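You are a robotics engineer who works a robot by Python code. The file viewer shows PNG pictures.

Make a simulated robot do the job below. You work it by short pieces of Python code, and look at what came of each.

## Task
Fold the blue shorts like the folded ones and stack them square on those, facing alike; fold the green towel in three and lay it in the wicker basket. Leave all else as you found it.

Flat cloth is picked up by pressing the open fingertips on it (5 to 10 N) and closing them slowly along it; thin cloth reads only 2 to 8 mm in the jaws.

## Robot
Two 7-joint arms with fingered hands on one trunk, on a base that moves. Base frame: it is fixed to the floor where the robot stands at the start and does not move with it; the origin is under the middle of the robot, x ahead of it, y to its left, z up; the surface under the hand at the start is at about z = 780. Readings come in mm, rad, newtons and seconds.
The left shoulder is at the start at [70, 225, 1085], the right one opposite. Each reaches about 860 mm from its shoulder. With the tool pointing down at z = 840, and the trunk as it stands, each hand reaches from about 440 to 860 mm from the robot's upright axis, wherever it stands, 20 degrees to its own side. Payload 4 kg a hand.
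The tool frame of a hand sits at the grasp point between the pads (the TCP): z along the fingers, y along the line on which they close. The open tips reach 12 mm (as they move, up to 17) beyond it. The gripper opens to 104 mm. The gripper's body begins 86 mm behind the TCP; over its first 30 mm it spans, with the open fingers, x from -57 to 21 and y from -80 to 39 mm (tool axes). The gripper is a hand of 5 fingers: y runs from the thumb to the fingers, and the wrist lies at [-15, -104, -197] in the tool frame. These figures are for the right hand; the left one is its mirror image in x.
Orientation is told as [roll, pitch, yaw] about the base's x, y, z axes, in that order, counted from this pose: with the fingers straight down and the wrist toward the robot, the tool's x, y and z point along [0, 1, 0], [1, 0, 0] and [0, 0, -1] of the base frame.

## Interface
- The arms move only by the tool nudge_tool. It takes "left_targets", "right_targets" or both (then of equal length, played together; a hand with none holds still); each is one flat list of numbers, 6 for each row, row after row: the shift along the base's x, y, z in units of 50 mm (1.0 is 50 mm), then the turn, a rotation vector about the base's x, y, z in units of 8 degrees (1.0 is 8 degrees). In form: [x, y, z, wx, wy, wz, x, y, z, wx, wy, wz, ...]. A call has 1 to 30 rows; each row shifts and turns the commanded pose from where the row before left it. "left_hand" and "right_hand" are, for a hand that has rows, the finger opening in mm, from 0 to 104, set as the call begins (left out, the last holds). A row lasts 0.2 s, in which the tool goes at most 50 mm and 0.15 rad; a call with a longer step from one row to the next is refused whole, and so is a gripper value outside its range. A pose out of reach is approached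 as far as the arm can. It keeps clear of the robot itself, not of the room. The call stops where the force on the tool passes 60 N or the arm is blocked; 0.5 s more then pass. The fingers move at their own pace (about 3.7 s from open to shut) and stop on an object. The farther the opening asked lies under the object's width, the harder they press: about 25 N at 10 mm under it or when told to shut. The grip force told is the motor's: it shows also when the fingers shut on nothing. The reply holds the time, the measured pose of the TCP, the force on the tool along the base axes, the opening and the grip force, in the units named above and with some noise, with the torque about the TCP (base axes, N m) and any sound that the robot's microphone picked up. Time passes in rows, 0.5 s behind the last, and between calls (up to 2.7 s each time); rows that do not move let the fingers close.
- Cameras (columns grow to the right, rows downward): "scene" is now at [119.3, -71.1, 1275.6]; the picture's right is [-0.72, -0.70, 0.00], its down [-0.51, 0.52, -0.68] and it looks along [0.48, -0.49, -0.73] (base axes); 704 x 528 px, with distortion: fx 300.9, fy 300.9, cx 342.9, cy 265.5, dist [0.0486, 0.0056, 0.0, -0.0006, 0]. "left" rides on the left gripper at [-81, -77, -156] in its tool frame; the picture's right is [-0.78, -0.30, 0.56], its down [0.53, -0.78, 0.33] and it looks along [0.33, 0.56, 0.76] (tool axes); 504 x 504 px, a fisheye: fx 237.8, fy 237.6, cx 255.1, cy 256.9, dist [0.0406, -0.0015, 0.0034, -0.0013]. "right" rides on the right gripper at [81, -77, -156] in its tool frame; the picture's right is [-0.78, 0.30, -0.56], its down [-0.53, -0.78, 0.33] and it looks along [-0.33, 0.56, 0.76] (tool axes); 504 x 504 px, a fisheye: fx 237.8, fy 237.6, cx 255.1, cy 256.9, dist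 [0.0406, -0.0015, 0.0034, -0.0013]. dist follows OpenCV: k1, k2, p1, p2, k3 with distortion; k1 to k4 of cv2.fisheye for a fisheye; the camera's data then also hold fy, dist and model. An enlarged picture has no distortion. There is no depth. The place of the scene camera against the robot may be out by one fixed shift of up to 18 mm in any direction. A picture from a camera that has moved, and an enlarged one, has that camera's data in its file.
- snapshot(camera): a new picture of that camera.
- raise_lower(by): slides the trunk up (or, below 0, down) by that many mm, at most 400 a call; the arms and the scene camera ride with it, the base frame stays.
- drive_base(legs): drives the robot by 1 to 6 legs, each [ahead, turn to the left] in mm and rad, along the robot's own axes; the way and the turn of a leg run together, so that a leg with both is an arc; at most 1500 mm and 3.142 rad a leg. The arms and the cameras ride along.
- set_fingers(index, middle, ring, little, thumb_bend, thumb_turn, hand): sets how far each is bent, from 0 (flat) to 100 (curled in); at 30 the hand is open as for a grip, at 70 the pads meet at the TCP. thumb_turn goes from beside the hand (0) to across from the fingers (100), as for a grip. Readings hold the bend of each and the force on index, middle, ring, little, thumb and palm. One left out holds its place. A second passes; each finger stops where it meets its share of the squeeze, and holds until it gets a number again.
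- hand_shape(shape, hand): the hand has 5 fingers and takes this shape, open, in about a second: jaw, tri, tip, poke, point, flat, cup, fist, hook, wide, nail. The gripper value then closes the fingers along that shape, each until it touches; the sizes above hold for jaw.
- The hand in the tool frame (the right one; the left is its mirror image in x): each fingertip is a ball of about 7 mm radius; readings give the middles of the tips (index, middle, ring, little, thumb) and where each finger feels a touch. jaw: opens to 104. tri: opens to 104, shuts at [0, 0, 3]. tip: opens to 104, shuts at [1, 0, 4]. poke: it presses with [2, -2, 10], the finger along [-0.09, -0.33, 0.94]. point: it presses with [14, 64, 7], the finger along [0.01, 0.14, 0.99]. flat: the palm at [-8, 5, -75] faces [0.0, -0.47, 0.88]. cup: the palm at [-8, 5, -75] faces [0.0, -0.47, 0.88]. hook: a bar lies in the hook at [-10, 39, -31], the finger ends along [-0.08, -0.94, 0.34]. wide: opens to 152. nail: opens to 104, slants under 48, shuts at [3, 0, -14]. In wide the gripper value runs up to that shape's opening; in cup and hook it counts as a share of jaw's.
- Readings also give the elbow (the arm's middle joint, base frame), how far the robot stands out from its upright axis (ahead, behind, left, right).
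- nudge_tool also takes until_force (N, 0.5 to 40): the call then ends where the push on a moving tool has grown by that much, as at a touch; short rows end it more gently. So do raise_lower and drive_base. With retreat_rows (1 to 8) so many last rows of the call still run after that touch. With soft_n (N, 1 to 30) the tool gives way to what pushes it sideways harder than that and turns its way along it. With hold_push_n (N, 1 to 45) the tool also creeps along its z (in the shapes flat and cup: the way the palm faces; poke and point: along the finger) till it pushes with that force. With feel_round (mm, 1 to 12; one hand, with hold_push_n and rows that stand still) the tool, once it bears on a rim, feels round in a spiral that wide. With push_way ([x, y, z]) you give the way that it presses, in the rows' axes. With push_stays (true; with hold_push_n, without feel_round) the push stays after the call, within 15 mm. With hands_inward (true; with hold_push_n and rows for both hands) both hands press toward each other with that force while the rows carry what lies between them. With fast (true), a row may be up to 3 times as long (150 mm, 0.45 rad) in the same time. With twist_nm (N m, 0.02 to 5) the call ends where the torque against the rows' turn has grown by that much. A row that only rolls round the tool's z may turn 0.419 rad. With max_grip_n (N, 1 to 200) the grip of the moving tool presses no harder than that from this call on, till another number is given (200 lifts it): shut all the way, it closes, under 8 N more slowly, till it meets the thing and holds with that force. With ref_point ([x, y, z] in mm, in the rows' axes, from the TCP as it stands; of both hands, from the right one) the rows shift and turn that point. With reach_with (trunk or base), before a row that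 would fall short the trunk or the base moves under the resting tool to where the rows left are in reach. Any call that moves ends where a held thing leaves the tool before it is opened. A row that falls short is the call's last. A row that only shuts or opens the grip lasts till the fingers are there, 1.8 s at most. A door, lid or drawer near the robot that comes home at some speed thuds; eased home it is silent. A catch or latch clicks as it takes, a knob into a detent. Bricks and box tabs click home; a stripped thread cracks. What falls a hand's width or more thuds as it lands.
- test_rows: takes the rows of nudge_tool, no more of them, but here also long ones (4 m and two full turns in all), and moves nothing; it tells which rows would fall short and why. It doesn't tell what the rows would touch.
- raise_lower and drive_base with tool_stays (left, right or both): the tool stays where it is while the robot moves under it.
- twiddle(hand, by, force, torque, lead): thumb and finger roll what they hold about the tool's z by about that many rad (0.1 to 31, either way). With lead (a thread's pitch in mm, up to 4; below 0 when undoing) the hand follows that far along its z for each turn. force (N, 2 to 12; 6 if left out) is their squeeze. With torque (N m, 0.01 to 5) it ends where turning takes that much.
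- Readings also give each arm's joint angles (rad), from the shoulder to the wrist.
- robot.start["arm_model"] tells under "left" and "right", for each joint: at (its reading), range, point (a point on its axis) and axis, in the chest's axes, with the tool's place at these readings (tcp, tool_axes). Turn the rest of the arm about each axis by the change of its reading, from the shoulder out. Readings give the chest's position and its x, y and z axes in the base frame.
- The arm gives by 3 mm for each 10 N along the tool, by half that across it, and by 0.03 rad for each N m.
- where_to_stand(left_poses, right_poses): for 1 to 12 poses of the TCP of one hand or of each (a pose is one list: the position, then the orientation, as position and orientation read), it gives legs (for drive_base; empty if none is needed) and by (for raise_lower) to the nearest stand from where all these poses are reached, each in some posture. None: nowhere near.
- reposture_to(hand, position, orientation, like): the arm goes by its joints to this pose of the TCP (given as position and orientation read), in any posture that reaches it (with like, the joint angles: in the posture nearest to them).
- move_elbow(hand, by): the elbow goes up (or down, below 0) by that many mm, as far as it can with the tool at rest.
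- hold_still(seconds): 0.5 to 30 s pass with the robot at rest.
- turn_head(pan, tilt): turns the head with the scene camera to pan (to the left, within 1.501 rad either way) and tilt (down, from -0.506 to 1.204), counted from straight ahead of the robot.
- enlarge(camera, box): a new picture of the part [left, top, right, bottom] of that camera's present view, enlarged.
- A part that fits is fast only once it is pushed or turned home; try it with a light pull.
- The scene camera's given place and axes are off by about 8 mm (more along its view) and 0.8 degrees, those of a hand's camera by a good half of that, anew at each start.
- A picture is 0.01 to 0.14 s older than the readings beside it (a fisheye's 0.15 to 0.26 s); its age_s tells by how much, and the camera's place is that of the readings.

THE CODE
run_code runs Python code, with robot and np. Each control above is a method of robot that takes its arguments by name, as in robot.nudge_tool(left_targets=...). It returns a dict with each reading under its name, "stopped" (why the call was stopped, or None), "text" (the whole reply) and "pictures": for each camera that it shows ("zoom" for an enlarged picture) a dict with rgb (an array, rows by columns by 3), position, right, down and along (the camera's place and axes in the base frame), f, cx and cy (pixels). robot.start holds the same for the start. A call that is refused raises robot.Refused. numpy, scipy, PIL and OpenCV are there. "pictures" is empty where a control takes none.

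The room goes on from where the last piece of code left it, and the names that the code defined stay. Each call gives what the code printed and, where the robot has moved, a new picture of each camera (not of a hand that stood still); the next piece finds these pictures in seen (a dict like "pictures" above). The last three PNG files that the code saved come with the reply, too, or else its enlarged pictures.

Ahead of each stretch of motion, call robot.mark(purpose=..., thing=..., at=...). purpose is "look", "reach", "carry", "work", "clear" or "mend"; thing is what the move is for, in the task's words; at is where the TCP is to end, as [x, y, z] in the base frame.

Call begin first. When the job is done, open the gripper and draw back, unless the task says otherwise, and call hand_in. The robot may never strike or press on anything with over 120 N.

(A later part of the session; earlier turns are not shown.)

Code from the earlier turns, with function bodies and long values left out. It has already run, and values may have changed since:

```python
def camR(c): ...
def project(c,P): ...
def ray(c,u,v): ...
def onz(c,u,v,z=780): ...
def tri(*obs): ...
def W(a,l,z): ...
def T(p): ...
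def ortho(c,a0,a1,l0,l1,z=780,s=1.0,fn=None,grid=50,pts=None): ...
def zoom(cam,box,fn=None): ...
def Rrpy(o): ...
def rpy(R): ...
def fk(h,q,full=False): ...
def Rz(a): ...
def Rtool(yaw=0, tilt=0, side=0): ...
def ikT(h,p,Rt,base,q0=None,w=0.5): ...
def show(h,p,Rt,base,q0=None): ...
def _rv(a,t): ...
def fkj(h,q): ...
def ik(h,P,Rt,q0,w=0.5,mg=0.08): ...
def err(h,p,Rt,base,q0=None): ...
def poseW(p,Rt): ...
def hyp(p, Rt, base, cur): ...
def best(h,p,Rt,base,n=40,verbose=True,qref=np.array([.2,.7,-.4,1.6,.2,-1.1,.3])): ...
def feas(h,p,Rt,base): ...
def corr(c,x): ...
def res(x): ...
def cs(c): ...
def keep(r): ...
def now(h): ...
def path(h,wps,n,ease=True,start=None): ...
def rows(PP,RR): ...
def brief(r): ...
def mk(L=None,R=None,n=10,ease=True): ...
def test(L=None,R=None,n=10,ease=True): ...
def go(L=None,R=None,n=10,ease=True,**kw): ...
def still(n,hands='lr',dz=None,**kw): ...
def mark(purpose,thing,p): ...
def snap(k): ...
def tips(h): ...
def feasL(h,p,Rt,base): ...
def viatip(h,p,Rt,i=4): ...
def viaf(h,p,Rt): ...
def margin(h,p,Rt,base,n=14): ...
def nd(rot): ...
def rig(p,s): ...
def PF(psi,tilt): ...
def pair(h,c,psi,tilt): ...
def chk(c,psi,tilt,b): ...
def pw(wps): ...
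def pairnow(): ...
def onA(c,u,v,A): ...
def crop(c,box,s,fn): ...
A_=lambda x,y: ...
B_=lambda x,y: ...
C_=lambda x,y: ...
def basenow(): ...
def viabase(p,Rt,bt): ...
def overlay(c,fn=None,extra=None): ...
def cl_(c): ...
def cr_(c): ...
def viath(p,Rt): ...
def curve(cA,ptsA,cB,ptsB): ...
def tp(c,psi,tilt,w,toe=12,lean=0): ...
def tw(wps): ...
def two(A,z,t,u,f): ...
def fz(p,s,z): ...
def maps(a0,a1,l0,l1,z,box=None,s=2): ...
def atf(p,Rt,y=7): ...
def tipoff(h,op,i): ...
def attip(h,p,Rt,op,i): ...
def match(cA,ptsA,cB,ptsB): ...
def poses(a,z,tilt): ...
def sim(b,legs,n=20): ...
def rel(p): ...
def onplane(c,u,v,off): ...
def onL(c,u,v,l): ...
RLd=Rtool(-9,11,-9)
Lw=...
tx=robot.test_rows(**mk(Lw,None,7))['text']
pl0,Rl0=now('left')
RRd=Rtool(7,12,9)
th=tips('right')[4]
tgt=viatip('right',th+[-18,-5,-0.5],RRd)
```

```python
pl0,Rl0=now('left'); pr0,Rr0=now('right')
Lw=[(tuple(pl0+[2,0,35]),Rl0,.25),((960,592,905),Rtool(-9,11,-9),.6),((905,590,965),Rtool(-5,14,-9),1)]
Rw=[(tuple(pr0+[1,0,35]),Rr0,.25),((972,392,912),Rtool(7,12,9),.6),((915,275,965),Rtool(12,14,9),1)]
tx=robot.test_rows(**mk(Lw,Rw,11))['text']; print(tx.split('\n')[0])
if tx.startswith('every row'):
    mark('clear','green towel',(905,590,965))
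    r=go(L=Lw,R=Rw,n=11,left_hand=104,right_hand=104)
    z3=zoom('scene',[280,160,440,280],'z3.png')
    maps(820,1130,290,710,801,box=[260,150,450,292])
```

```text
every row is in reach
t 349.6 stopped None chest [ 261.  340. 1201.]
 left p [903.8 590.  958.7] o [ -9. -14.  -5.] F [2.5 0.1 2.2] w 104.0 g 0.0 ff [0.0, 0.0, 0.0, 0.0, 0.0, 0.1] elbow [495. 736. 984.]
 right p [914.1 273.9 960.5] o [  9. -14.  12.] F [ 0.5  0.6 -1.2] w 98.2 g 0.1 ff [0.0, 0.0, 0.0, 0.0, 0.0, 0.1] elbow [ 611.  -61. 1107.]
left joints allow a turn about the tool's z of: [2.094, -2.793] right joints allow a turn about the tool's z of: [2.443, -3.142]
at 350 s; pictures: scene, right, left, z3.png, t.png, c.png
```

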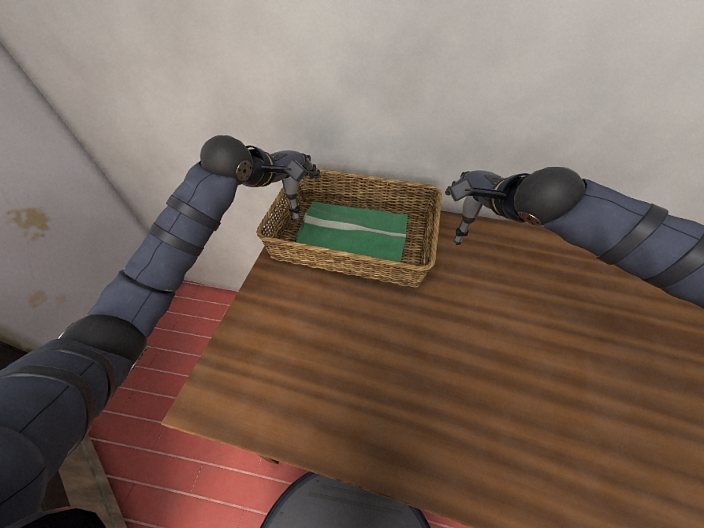

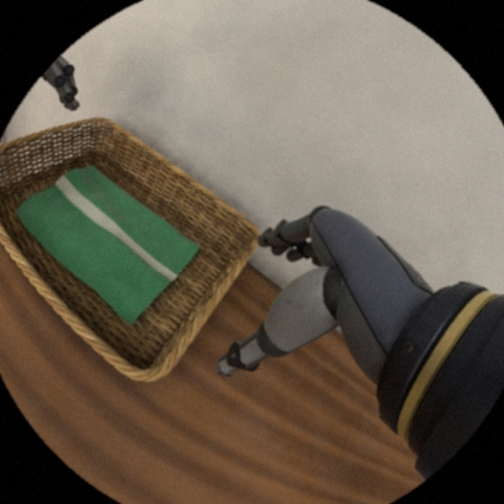

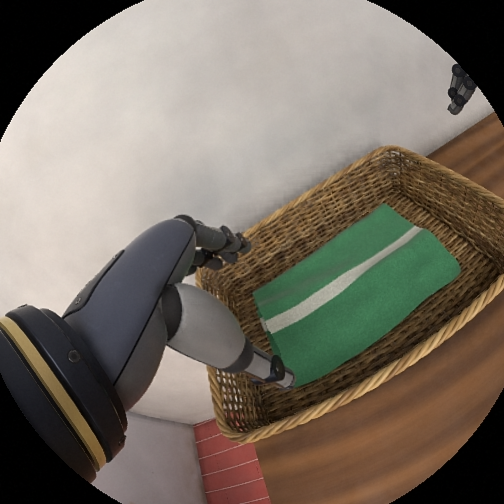

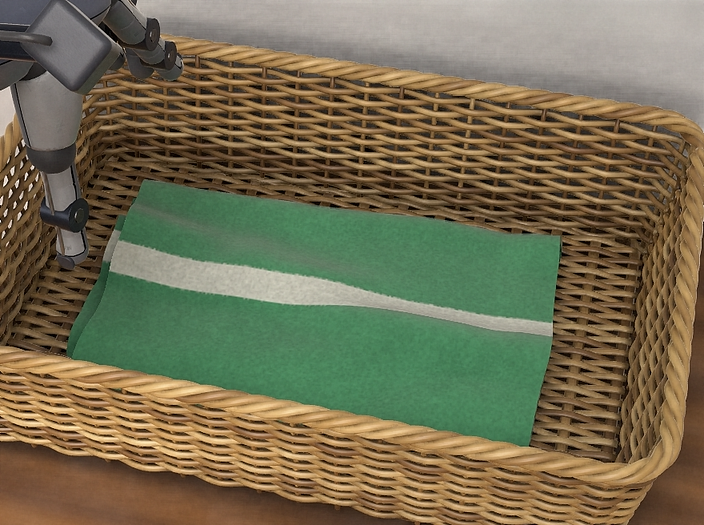

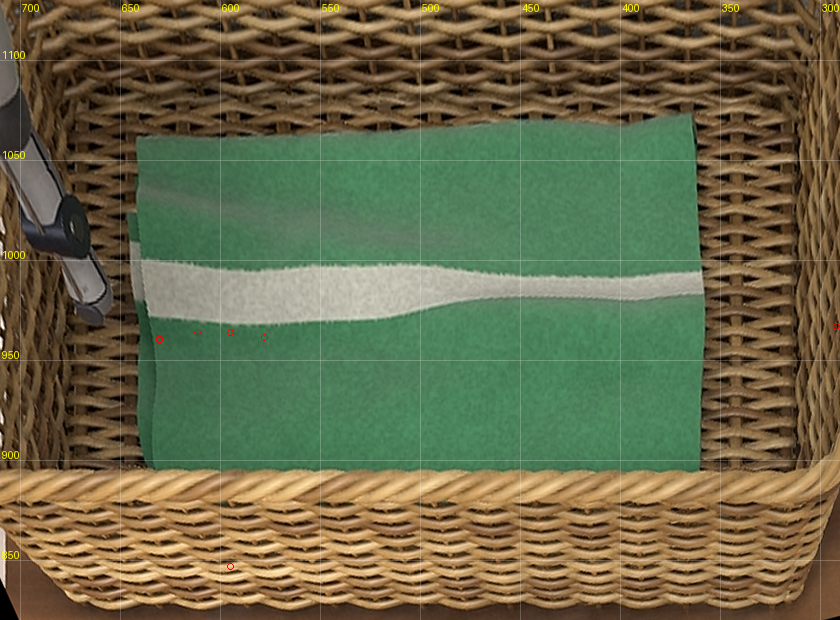

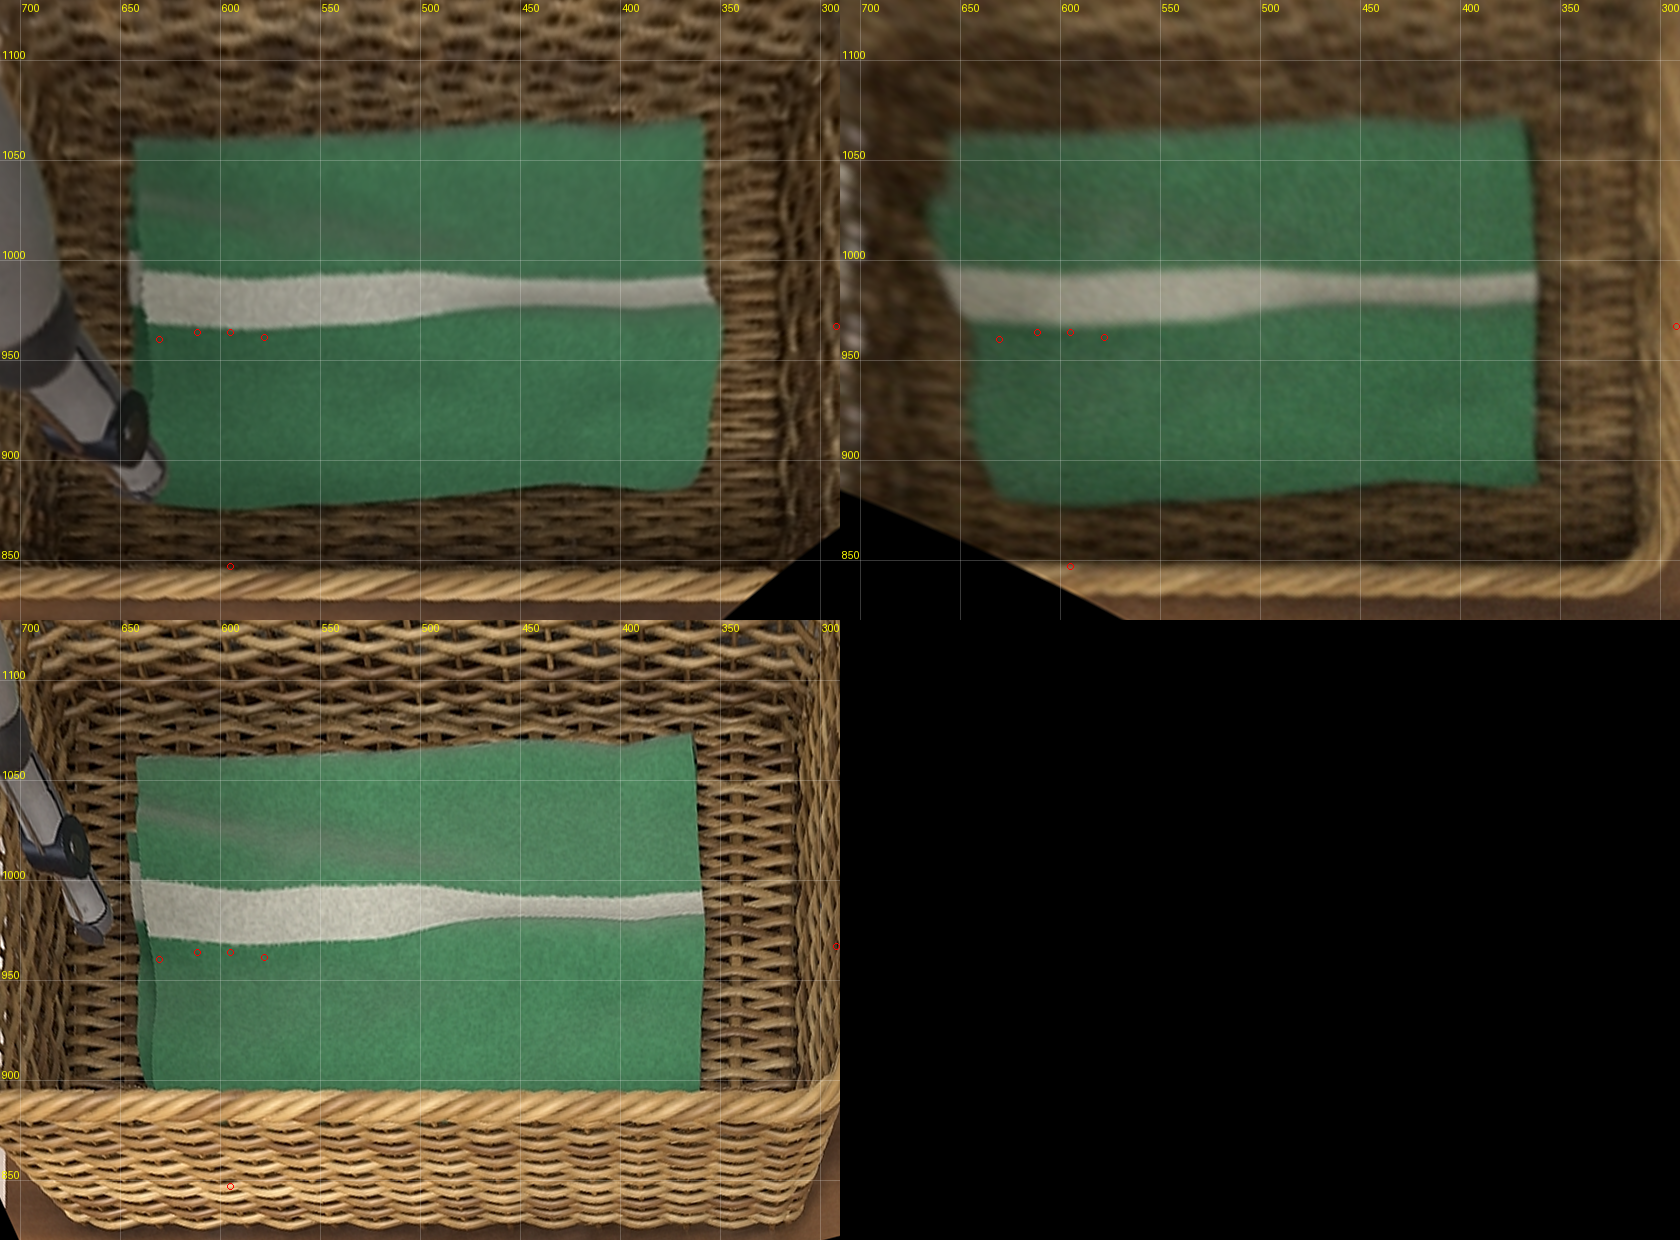

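```python
z1=zoom('right',[100,220,220,340],'z1.png')
z2=zoom('left',[235,275,345,385],'z2.png')
z3=zoom('scene',[285,192,345,252],'z3.png')
```

```text
at 350 s; pictures: z1.png, z2.png, z3.png
```

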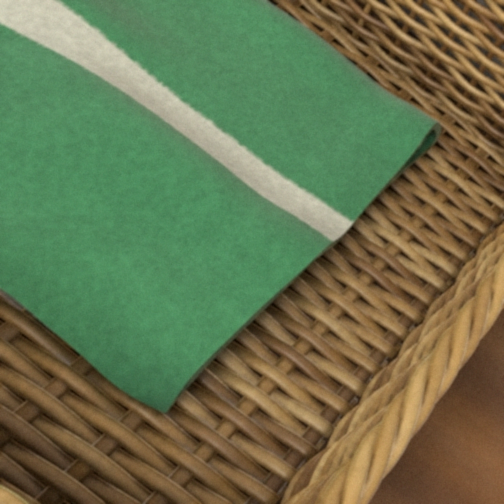

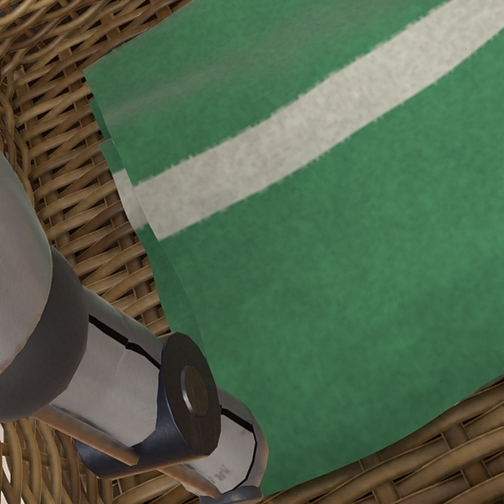

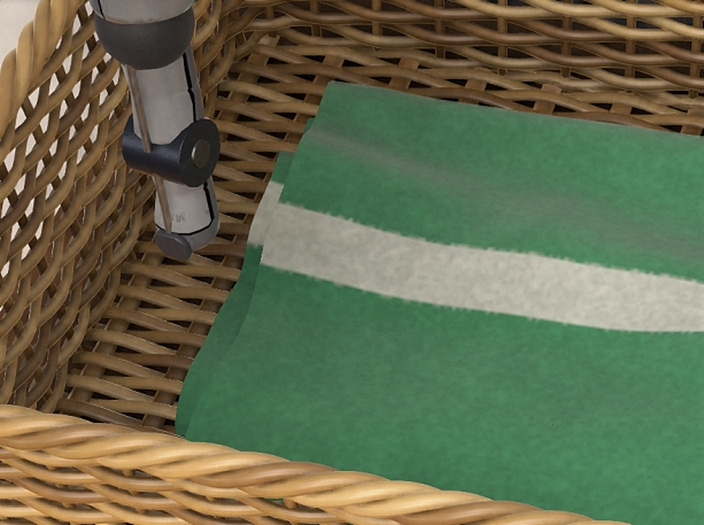

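```python
Lw=[((735,555,950),Rtool(0,10,-5),1)]
Rw=[((745,170,940),Rtool(10,10,5),1)]
tx=robot.test_rows(**mk(Lw,Rw,9))['text']; print(tx.split('\n')[0])
mark('clear','green towel',(735,555,950))
r=go(L=Lw,R=Rw,n=9)
zb=zoom('scene',[250,150,460,308],'z1.png')
mark('look','blue shorts',(745,170,940))
r=keep(robot.turn_head(pan=-0.75,tilt=0.65))
sc=snap('scene'); c=cs(sc); uv=project(c,W(900,-520,810)); print(uv)
u,v=uv; z3=zoom('scene',[int(u-90),int(v-62),int(u+90),int(v+73)],'z3.png')
```

```text
every row is in reach
t 352.1 stopped None chest [ 261.  340. 1201.]
 left p [734.9 555.7 950.1] o [ -5. -10.  -0.] F [ 1.8 -0.4  0.2] w 104.0 g 0.0 ff [0.1, 0.0, 0.0, 0.0, 0.0, 0.0] elbow [407. 760. 949.]
 right p [745.3 170.  939.7] o [  5. -10.  10.] F [0.  0.  0.4] w 98.2 g 0.0 ff [0.0, 0.0, 0.0, 0.0, 0.0, 0.0] elbow [ 492. -171. 1138.]
left joints allow a turn about the tool's z of: [4.014, -0.698] right joints allow a turn about the tool's z of: [1.745, -4.189]
[443.48 248.14]
at 354 s; pictures: scene, right, left, z1.png, z3.png
```

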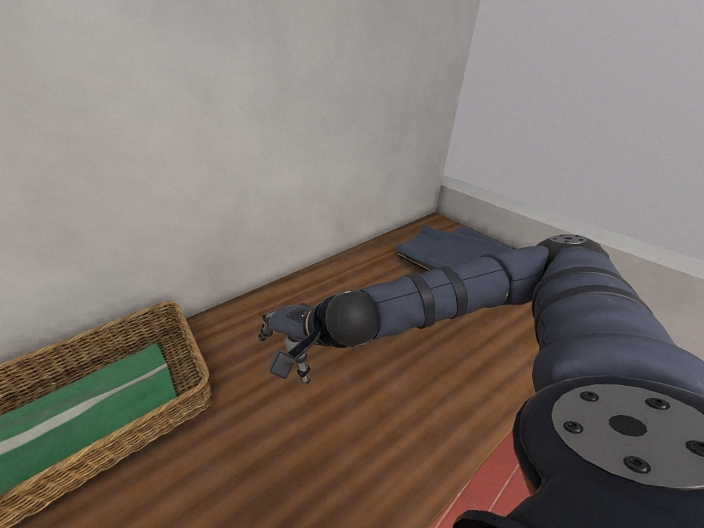

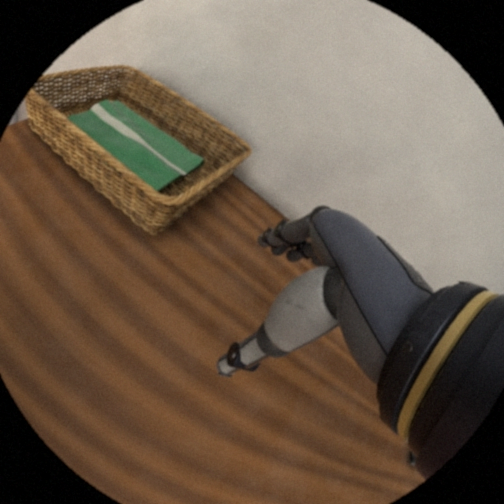

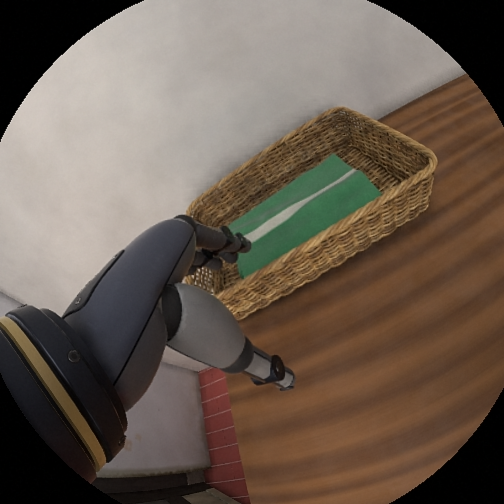

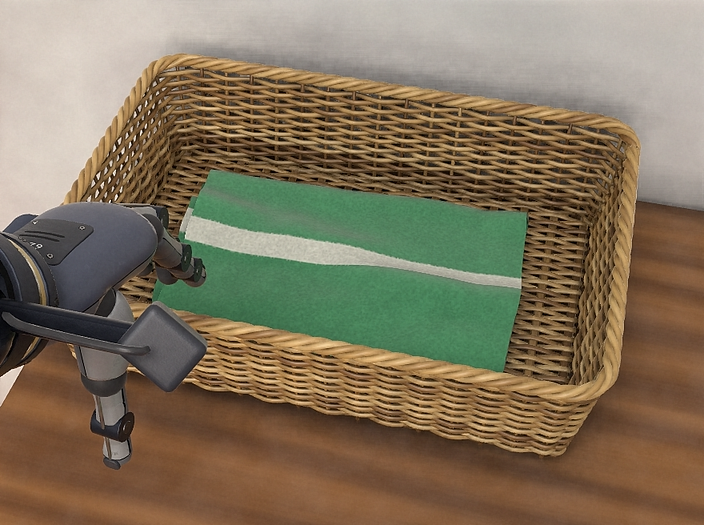

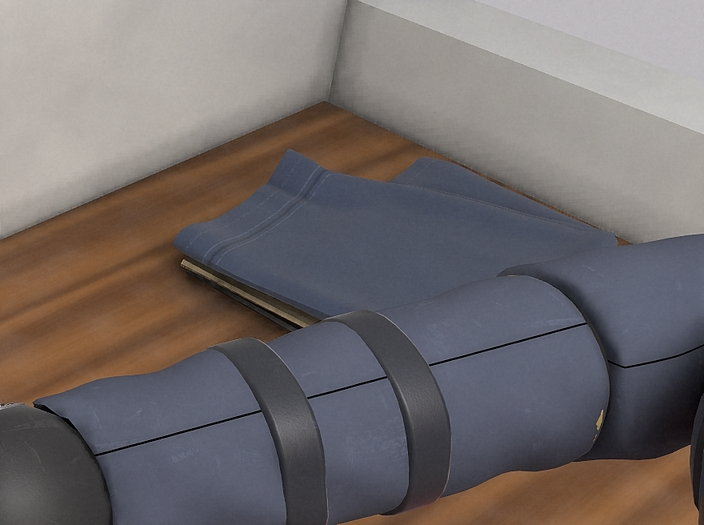

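Request:
hand_in()

```text
Handed in.
```

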